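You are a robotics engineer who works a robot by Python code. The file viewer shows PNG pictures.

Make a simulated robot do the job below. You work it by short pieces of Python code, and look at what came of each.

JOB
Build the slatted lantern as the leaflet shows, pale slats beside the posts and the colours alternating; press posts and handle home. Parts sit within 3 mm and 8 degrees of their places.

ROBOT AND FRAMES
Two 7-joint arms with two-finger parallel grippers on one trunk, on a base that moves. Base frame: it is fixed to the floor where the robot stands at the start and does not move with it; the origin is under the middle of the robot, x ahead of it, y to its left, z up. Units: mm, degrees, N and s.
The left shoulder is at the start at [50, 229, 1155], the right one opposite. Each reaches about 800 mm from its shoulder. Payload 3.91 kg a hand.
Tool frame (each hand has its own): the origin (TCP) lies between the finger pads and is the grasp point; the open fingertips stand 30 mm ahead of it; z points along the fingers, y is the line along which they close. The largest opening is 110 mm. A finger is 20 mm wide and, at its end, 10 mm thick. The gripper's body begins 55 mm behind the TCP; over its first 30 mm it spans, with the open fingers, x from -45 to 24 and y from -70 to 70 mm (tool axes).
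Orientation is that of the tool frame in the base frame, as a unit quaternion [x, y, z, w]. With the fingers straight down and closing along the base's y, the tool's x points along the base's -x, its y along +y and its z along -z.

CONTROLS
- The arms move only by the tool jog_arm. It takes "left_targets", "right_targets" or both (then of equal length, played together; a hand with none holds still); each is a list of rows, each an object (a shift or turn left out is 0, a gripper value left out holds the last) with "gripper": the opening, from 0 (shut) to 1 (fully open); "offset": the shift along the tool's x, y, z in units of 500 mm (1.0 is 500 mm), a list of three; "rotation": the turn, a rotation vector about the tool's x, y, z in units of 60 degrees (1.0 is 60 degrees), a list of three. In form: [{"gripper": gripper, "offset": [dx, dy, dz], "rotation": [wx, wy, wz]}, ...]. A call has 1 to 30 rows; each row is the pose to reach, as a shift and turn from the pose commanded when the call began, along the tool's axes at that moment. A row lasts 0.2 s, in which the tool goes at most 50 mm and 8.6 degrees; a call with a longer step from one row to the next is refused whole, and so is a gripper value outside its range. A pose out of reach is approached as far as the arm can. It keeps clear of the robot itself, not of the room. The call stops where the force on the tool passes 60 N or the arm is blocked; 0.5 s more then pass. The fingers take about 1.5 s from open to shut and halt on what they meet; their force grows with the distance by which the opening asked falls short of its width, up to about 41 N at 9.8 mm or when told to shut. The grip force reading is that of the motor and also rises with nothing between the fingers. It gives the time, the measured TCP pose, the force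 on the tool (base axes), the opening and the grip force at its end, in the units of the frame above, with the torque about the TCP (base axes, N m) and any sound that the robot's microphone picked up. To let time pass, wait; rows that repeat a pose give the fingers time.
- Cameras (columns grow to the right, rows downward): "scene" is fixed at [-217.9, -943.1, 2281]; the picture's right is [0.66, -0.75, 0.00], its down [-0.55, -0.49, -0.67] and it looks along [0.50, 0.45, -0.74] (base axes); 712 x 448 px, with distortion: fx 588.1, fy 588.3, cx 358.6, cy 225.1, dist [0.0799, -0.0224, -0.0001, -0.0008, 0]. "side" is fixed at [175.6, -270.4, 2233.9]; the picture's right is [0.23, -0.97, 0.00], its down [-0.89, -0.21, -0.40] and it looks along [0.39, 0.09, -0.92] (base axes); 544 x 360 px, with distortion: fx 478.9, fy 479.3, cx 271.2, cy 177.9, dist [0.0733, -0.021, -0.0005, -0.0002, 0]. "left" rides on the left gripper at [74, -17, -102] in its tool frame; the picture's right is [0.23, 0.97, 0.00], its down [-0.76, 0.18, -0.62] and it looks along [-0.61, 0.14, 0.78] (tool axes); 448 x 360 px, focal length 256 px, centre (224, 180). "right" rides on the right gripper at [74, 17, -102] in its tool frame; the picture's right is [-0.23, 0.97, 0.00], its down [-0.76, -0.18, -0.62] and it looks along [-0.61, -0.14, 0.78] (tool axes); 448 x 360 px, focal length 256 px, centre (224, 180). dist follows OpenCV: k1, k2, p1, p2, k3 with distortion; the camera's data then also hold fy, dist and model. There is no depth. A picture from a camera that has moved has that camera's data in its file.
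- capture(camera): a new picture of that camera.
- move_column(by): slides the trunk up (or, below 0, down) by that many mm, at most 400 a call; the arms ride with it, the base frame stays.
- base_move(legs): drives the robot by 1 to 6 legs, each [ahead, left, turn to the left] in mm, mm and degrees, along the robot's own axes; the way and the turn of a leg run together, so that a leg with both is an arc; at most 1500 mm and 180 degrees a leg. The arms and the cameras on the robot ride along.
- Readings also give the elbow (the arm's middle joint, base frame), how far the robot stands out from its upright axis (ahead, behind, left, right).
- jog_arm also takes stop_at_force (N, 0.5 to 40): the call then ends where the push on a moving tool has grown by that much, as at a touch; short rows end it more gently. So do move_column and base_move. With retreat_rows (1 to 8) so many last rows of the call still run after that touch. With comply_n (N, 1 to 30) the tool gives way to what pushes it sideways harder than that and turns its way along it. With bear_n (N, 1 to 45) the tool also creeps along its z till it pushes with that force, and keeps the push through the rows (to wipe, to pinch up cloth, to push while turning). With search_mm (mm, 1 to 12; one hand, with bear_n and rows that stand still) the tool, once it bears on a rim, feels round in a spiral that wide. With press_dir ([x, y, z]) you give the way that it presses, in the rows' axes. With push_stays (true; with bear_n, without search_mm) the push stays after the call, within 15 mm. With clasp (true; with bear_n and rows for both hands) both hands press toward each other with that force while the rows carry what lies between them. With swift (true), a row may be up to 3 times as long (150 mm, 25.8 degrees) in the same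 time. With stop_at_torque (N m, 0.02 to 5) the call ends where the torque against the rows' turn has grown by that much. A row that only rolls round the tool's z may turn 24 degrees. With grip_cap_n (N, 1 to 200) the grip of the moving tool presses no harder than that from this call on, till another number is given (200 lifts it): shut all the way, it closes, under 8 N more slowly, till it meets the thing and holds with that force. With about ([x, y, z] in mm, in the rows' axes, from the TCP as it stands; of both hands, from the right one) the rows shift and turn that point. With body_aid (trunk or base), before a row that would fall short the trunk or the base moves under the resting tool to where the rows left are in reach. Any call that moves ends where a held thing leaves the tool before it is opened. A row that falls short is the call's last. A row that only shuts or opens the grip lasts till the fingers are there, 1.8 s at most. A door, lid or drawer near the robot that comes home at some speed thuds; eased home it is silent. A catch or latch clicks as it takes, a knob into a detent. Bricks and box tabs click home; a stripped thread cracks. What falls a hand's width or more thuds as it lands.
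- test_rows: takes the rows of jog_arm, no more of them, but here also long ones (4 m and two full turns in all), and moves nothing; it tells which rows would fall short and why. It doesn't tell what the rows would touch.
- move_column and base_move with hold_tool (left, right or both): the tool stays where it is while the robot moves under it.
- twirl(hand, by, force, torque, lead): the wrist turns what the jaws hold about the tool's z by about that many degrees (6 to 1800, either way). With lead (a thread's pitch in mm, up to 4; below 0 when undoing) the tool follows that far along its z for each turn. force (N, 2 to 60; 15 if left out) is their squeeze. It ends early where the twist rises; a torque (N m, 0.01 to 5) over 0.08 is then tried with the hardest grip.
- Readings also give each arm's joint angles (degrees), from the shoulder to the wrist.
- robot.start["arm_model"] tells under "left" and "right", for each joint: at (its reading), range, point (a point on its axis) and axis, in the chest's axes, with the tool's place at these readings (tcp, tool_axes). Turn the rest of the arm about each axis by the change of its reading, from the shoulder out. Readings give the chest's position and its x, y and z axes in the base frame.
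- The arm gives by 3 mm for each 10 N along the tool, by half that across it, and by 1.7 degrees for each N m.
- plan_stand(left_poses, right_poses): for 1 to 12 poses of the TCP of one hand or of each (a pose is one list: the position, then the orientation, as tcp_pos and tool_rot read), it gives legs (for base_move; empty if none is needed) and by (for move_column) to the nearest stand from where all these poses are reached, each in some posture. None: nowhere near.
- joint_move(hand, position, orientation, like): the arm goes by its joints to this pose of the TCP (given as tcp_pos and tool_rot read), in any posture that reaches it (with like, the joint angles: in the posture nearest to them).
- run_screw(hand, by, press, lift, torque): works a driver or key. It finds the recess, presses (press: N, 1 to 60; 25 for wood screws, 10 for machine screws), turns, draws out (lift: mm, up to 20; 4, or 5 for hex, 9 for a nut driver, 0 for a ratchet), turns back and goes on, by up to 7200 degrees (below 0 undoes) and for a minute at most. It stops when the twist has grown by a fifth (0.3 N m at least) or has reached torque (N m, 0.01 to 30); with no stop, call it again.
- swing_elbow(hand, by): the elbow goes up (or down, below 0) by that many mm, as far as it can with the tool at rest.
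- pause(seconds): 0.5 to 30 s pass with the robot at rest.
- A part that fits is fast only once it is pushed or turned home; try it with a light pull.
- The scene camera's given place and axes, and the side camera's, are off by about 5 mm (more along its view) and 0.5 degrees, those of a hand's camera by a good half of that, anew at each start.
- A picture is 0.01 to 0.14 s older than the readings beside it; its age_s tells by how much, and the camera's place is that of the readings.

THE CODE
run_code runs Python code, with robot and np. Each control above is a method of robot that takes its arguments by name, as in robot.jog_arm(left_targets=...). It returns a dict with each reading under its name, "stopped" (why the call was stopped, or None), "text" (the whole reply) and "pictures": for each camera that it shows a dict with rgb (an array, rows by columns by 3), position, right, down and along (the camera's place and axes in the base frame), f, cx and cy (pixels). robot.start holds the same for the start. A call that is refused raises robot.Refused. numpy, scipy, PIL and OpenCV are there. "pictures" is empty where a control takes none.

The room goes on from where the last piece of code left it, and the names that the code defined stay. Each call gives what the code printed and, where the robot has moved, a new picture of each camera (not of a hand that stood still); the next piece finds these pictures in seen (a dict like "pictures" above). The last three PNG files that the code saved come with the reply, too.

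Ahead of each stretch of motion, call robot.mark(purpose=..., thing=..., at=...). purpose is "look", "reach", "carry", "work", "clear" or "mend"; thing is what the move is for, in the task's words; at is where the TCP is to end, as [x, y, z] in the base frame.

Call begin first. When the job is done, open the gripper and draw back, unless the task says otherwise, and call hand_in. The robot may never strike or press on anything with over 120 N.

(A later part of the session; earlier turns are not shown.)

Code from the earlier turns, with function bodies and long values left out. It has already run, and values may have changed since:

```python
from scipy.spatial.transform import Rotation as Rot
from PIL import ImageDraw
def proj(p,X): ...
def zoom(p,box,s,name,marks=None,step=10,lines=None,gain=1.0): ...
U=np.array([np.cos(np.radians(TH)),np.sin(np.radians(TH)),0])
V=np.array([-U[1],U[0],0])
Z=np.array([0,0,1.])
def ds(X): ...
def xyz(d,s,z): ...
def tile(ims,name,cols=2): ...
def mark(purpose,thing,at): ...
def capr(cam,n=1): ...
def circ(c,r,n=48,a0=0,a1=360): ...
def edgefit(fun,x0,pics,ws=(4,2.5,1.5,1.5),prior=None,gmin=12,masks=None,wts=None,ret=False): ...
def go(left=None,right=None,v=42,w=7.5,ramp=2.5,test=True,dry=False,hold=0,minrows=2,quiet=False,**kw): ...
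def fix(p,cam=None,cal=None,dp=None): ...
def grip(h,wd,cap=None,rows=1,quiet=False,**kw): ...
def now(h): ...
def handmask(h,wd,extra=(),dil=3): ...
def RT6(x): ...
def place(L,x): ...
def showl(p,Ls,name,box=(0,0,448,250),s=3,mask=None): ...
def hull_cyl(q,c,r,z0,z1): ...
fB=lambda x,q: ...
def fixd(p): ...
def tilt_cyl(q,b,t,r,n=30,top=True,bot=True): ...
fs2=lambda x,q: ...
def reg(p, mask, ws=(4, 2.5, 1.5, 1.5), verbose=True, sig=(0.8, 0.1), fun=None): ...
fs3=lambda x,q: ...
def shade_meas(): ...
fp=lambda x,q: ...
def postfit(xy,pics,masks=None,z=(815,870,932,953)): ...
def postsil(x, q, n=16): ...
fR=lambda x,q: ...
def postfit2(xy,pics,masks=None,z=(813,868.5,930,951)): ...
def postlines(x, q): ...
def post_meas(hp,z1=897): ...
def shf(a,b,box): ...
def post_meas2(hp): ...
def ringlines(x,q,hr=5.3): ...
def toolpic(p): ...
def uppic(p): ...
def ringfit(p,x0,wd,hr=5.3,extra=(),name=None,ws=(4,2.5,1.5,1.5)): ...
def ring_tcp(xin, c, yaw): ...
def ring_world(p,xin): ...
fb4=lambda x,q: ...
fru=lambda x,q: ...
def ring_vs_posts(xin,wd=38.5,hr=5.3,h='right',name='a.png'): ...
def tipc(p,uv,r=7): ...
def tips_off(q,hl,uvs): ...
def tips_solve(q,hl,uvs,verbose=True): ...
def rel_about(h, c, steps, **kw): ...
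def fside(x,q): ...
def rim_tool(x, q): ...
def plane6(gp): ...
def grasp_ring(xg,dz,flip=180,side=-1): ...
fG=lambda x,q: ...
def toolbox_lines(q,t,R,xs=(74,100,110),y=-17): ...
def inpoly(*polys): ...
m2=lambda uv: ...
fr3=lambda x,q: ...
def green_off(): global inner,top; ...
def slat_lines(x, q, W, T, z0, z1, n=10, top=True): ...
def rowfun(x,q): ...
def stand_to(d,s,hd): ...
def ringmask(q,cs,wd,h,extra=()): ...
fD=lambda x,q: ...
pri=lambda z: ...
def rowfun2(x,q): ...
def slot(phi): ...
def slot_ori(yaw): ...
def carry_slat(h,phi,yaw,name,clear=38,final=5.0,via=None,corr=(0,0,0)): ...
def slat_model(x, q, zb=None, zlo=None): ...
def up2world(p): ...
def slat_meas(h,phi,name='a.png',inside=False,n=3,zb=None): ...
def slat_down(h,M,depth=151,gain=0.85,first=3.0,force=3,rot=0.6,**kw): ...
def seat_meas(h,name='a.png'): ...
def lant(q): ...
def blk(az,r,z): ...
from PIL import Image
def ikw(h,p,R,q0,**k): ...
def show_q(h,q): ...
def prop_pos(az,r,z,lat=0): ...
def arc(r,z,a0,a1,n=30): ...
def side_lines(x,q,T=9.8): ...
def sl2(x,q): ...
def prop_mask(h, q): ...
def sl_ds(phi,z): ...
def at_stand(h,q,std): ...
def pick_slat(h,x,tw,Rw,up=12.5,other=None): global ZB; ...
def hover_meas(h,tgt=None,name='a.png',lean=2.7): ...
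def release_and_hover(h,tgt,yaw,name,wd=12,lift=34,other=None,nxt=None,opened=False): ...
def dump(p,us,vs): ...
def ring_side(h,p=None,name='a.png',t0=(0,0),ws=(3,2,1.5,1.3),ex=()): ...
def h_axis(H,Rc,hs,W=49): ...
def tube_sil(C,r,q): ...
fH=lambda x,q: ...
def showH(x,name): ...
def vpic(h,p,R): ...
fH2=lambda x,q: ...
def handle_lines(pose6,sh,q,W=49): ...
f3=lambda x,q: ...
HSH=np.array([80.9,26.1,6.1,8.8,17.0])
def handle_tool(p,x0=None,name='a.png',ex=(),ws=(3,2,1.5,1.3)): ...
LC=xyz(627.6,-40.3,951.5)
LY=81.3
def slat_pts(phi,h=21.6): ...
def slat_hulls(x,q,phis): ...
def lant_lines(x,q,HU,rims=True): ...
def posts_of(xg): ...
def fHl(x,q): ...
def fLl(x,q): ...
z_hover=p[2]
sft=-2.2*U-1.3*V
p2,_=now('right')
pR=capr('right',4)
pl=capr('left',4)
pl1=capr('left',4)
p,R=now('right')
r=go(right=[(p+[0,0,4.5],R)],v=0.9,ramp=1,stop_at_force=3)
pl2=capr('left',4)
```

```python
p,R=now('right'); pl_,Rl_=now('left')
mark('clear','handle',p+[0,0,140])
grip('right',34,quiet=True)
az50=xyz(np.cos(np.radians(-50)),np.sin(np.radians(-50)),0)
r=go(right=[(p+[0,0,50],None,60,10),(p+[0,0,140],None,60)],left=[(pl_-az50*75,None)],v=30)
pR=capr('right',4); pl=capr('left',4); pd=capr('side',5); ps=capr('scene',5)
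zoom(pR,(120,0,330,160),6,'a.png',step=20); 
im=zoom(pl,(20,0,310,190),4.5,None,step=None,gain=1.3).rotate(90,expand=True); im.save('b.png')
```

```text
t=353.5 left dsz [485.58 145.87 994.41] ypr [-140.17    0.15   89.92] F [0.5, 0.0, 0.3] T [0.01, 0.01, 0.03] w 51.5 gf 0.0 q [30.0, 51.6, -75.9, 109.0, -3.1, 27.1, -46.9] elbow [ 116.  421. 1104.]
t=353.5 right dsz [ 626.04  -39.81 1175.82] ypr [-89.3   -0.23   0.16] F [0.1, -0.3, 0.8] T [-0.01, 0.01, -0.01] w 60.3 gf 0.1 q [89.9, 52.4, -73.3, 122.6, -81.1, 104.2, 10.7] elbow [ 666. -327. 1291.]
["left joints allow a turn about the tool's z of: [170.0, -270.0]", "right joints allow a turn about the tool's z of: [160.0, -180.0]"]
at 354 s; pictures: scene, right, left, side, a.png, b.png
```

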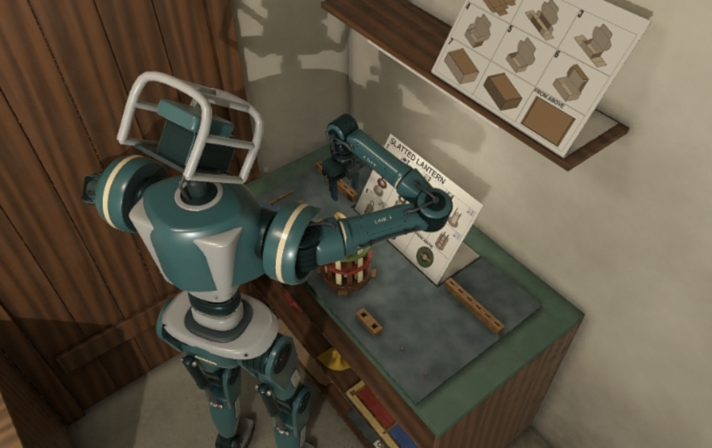

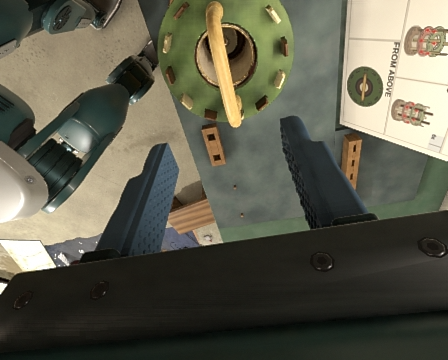

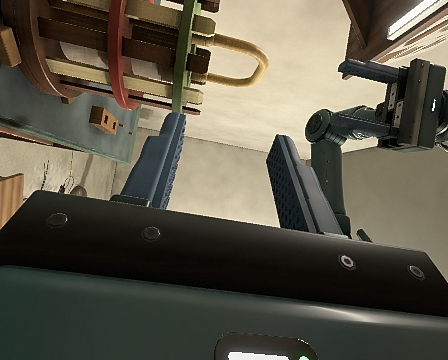

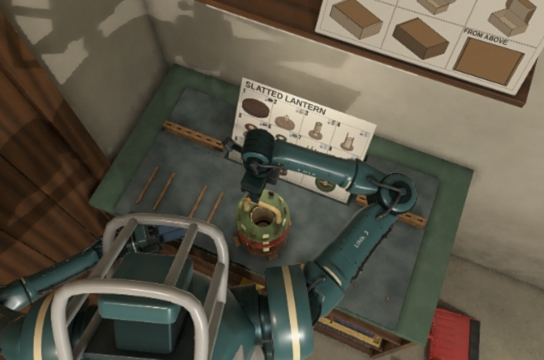

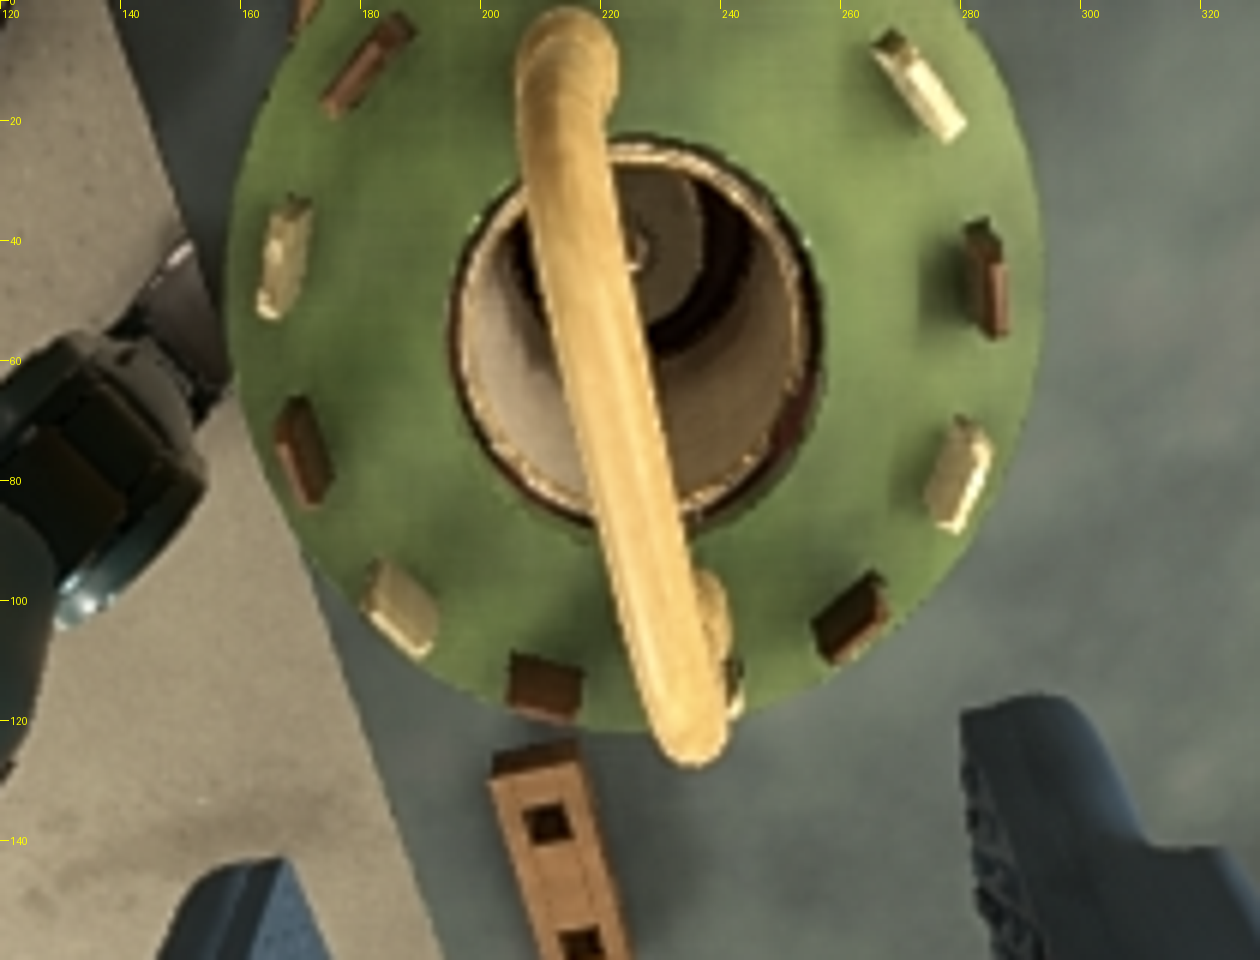

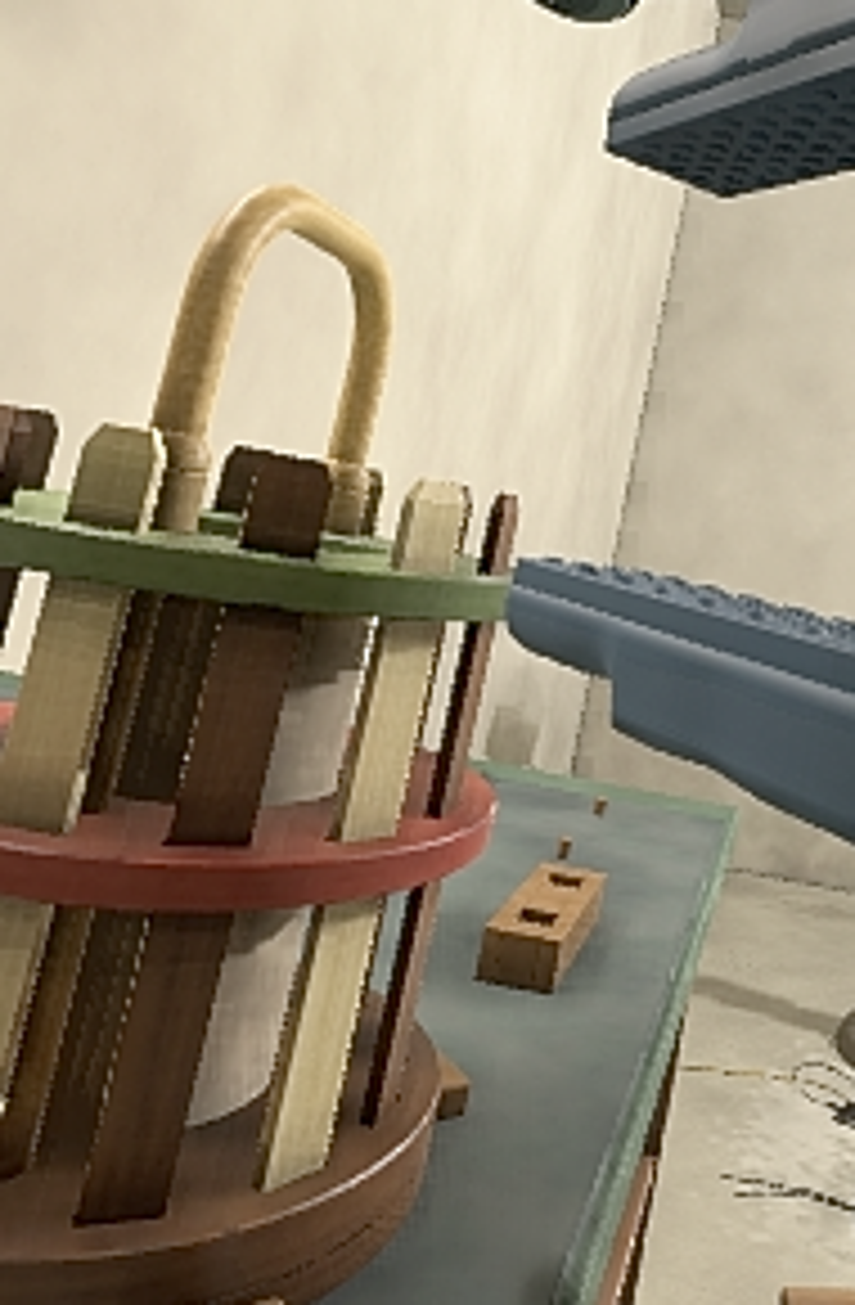

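```python
q=fix(pR); ql=fix(pl)
hl=lambda x,q: handle_lines([x[0],x[1],x[2],x[3],x[4],x[5]],HSH,q)
x0=[*LC[:2],952.5,LY,0,0]
C=np.array(h_axis(HSH[0],HSH[1],0))@Rot.from_euler('z',LY,degrees=True).as_matrix().T+[*LC[:2],953]
ex=[proj(q,np.array([c+d for c in(C[i],C[i+1]) for d in np.r_[np.eye(3),-np.eye(3)]*9])) for i in range(len(C)-1)]
m=handmask('right',60,ex,dil=1); phis=[0,30,120,150,180,210,240,300,330]
xg=edgefit(lambda x,q: place([circ([0,0,0],77.5,96)],x),x0,[q],masks=[m],ws=(4,2,1.3),prior=(x0,[5,5,2,.01,.4,.4]))
HU=slat_hulls(xg,q,phis)
xg=edgefit(lambda x,q: lant_lines(x,q,HU),xg,[q],masks=[m],ws=(2,1.5,1.3),prior=(x0,[5,5,2,2,1,1]))
xh=edgefit(hl,xg+[0,0,.5,0,0,0],[q],ws=(2,1.5,1.3),prior=(xg,[3,3,3,2,1,1]))
print('ring',ds(xg[:3]),xg[3:],'handle-ring',ds(xh[:3]-xg[:3]),xh[3:]-xg[3:])
xs=edgefit(lambda x,q:[circ([x[0],x[1],xg[2]-13.6],34.6,60)],xg[:2],[q],masks=[m],ws=(1.2,1.2),prior=(xg[:2],[2,2])); print('shade top - ring',xs-xg[:2])
showl(q,lant_lines(xg,q,HU)+hl(xh,q)+[circ([*xs,xg[2]-13.6],34.6,60)],'a.png',box=(150,0,310,140),s=8)
# side view: seated-height model over the left picture
vd=(LC-ql['position'])*[1,1,0]; vd/=np.linalg.norm(vd); e1=np.cross(Z,vd)
HUl=slat_hulls(xg,ql,[90,120,150,180])
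xb=edgefit(lambda x,q: side_lines([*(xg[:3]+x[0]*e1)[:2],x[1],x[2],x[3],x[4]],q),[0,952.8,0,890.8,0],[ql],masks=[handmask('left',51,dil=1)],ws=(3,2,1.3),gmin=6,prior=([0,952.8,0,890.8,0],[3,3,5,3,5]))
xg2=np.r_[(xg[:3]+xb[0]*e1)[:2],xb[1],xg[3],0,0]
HUa=slat_hulls(xg2,ql,range(0,360,30))
im=showl(ql,lant_lines(xg2,ql,HUa,rims=False)+hl(xg2+[0,0,.3,0,0,0],ql),None,box=(165,0,280,125),s=10).rotate(90,expand=True); im.save('b.png')
tile([zoom(pd,(120,130,420,330),3,None,step=None),zoom(ps,(250,150,550,400),2.4,None,step=None)],'c.png',cols=1)
```

```text
fit [612.35, -144.68, 952.38, 81.3, 0.08, -0.01] +- [0.13, 0.22, 0.33, 0.01, 0.39, 0.36] n [54] med 0.17
fit [612.36, -144.69, 951.34, 80.81, 0.2, -0.05] +- [0.08, 0.09, 0.31, 0.12, 0.35, 0.3] n [223] med 0.31
fit [611.52, -145.33, 952.2, 81.09, -0.04, -0.09] +- [0.12, 0.22, 1.17, 0.09, 0.48, 0.12] n [80] med 0.18
ring [627.95 -39.99 951.34] [80.81  0.2  -0.05] handle-ring [-0.72 -0.77  0.86] [ 0.28 -0.24 -0.04]
fit [611.61, -145.54] +- [0.11, 0.15] n [41] med 0.21
shade top - ring [-0.75 -0.85]
fit [0.68, 953.53, 0.32, 891.68, -0.21] +- [0.41, 0.16, 0.19, 0.31, 0.38] n [101] med 0.28
at 354 s; pictures: a.png, b.png, c.png
```

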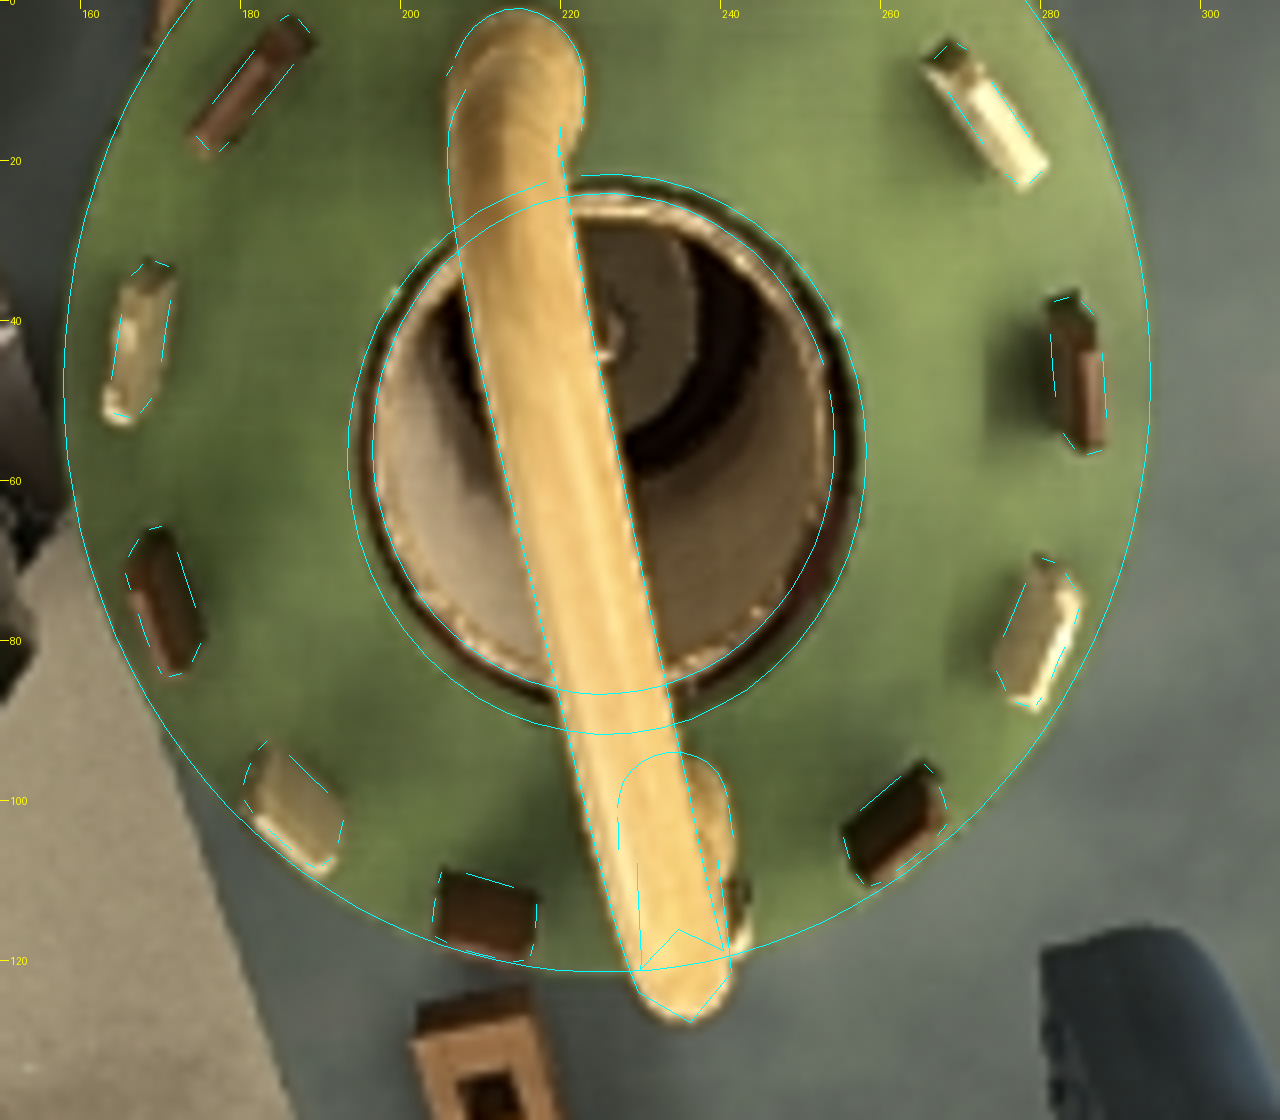

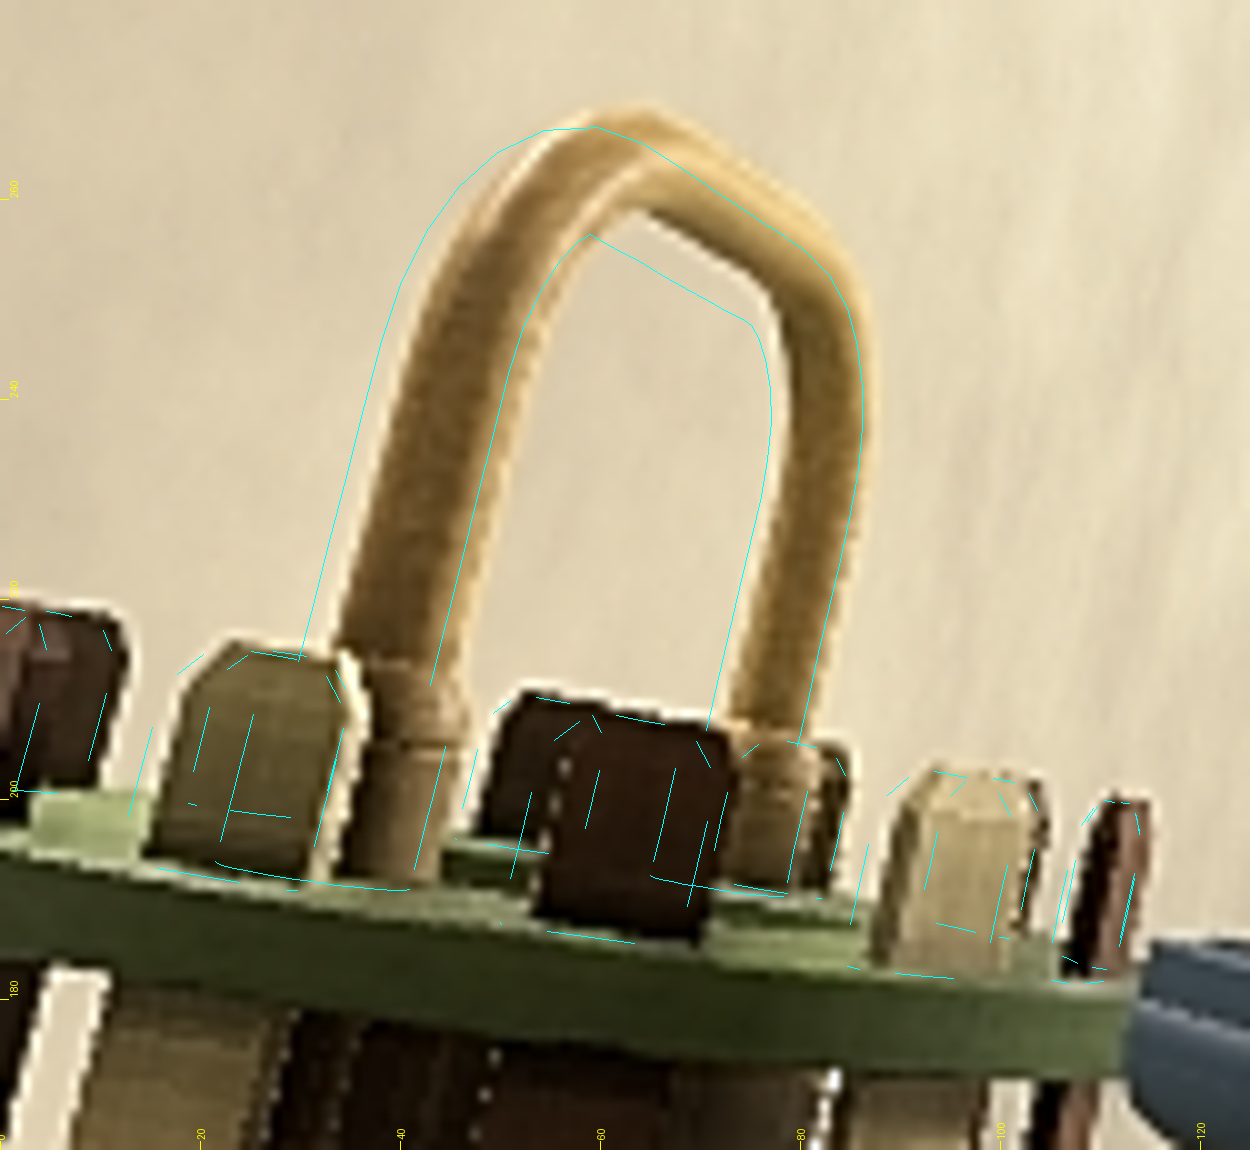

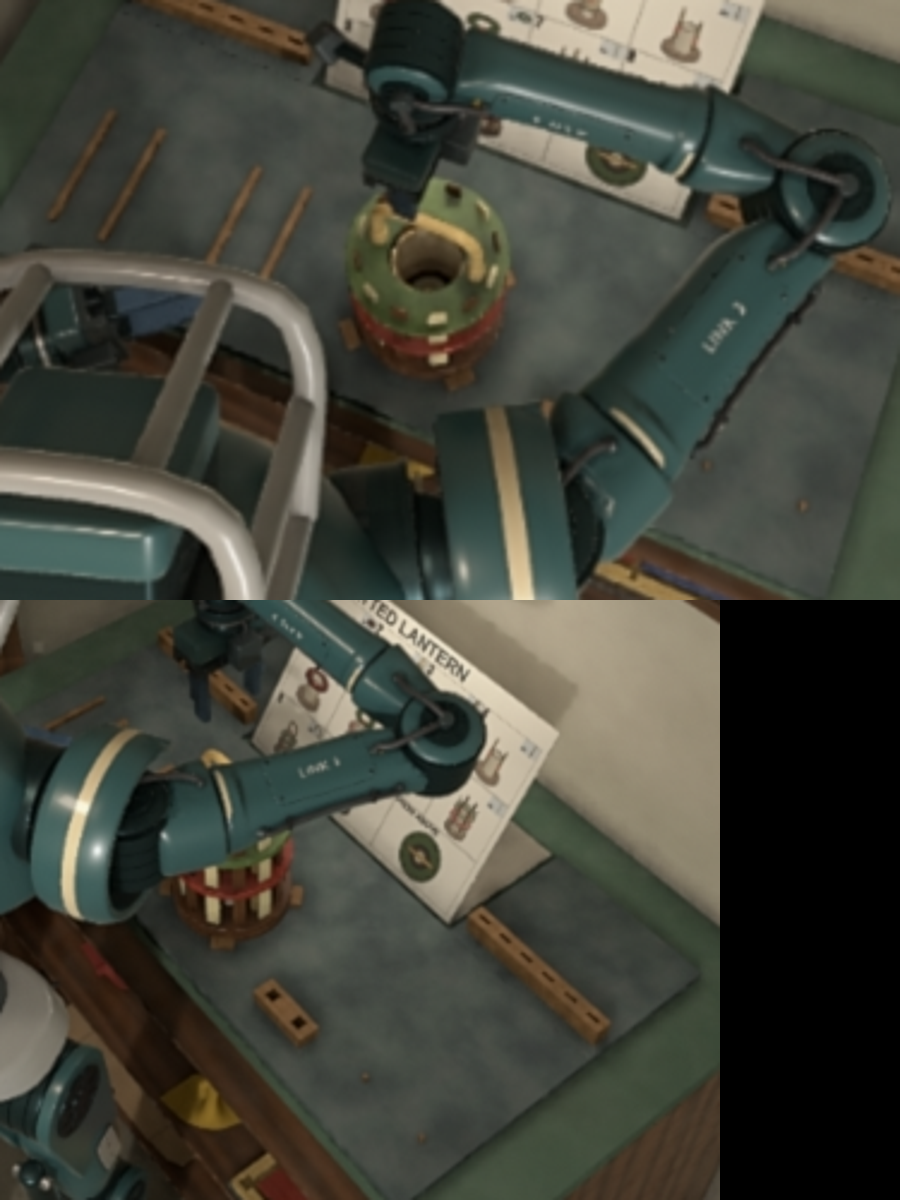

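```python
pl=capr('left',8)
im=zoom(pl,(182,22,222,96),17,None,step=None,gain=1.5).rotate(90+12,expand=True,resample=Image.BICUBIC); im.save('a.png')
ql=fix(pl)
def fS(x,q):
    L=handle_lines([*(xg2[:3]+x[0]*e1)[:2],xg2[2]+x[1],xg2[3]+x[2],0,0],[x[3],*HSH[1:]],q); return L[:2]
xx=edgefit(fS,[-2.5,0,0,83],[ql],ws=(2.5,1.5,1.3),gmin=6,prior=([0,0,0,81],[4,.01,1,3]))
print('bar height above ring by the left camera',xx[3])
```

```text
fit [-2.51, 0.0, 0.5, 84.12] +- [0.11, 0.01, 0.16, 0.28] n [42] med 0.29
bar height above ring by the left camera 84.11598862779054
at 354 s; pictures: a.png
```

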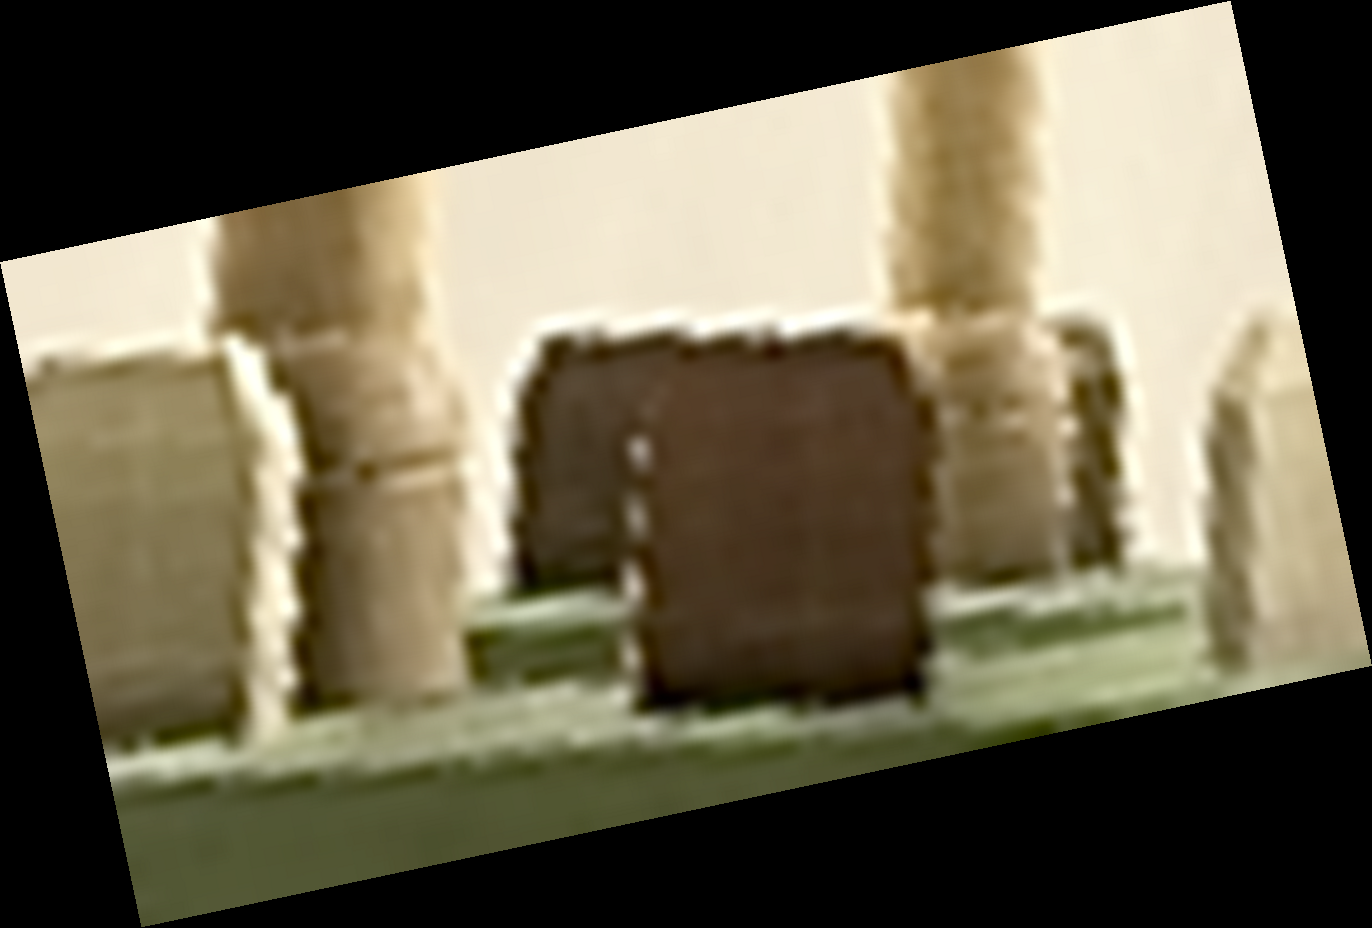

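```python
q2=fix(pl2); vd=(LC-q2['position'])*[1,1,0]; vd/=np.linalg.norm(vd); e2=np.cross(Z,vd)
HU2=slat_hulls(xg,q2,[90,120])
x2=edgefit(lambda x,q: lant_lines(np.r_[(xg[:3]+x[0]*e2)[:2],x[1],xg[3],0,0],q,HU2,rims=False),[-1,953.5],[q2],ws=(3,2,1.3),gmin=8,prior=([0,953],[3,3]))
g2=np.r_[(xg[:3]+x2[0]*e2)[:2],x2[1],xg[3],0,0]
t2,R2=RT6(g2); c=t2+R2.apply([49,0,0]); v=q2['position']-c; a0=np.degrees(np.arctan2(v[1],v[0]))
im=zoom(pl2,(172,36,216,76),24,None,step=4,gain=1.3,lines=[proj(q2,l) for l in lant_lines(g2,q2,HU2,rims=False)]); d_=ImageDraw.Draw(im)
for gap,col in((0,(255,0,0)),(3,(0,0,255))):
    uv=proj(q2,arc(8.8,gap,a0-88,a0+88,20)+c); d_.line([((m[0]-172)*24,(m[1]-36)*24) for m in uv],fill=col)
im.save('a.png')
```

```text
fit [-1.71, 953.18] +- [0.14, 0.09] n [34] med 0.28
at 354 s; pictures: a.png
```

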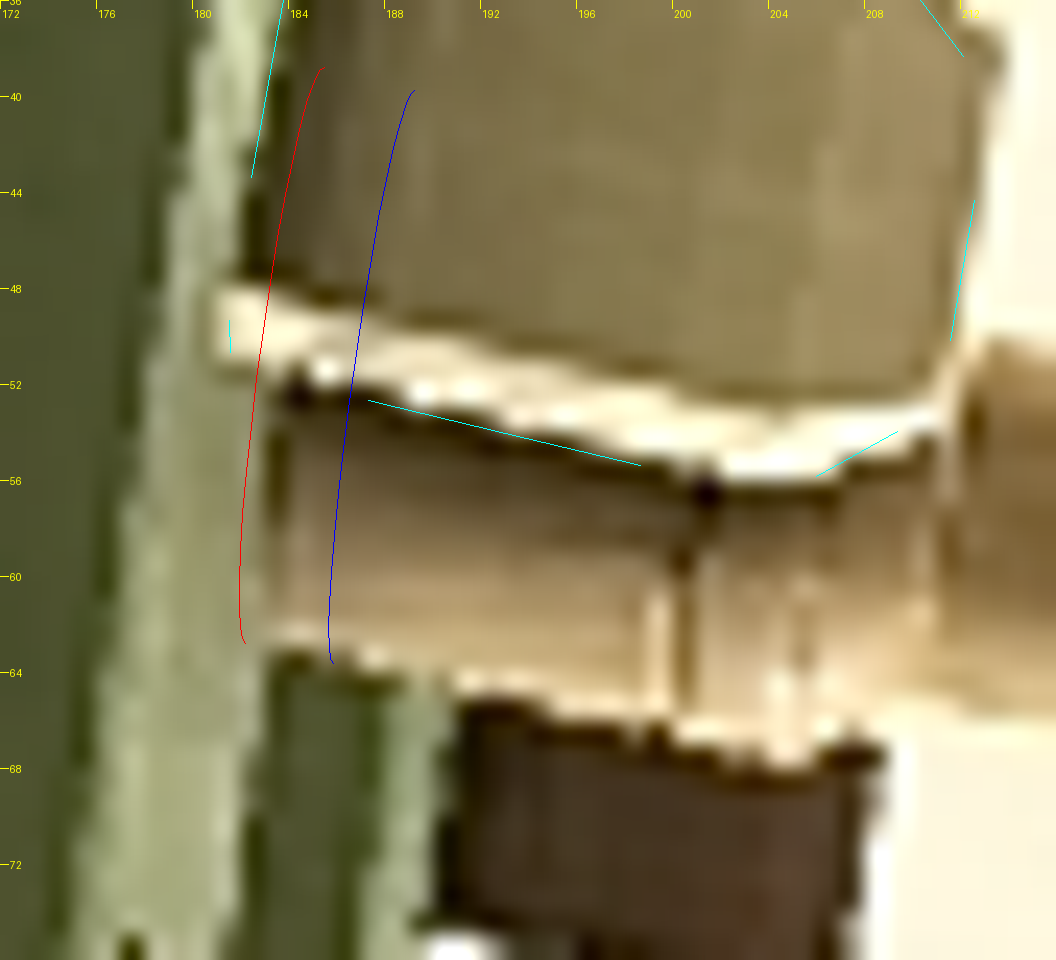

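Request:
hand_in()

```text
Handed in.
```

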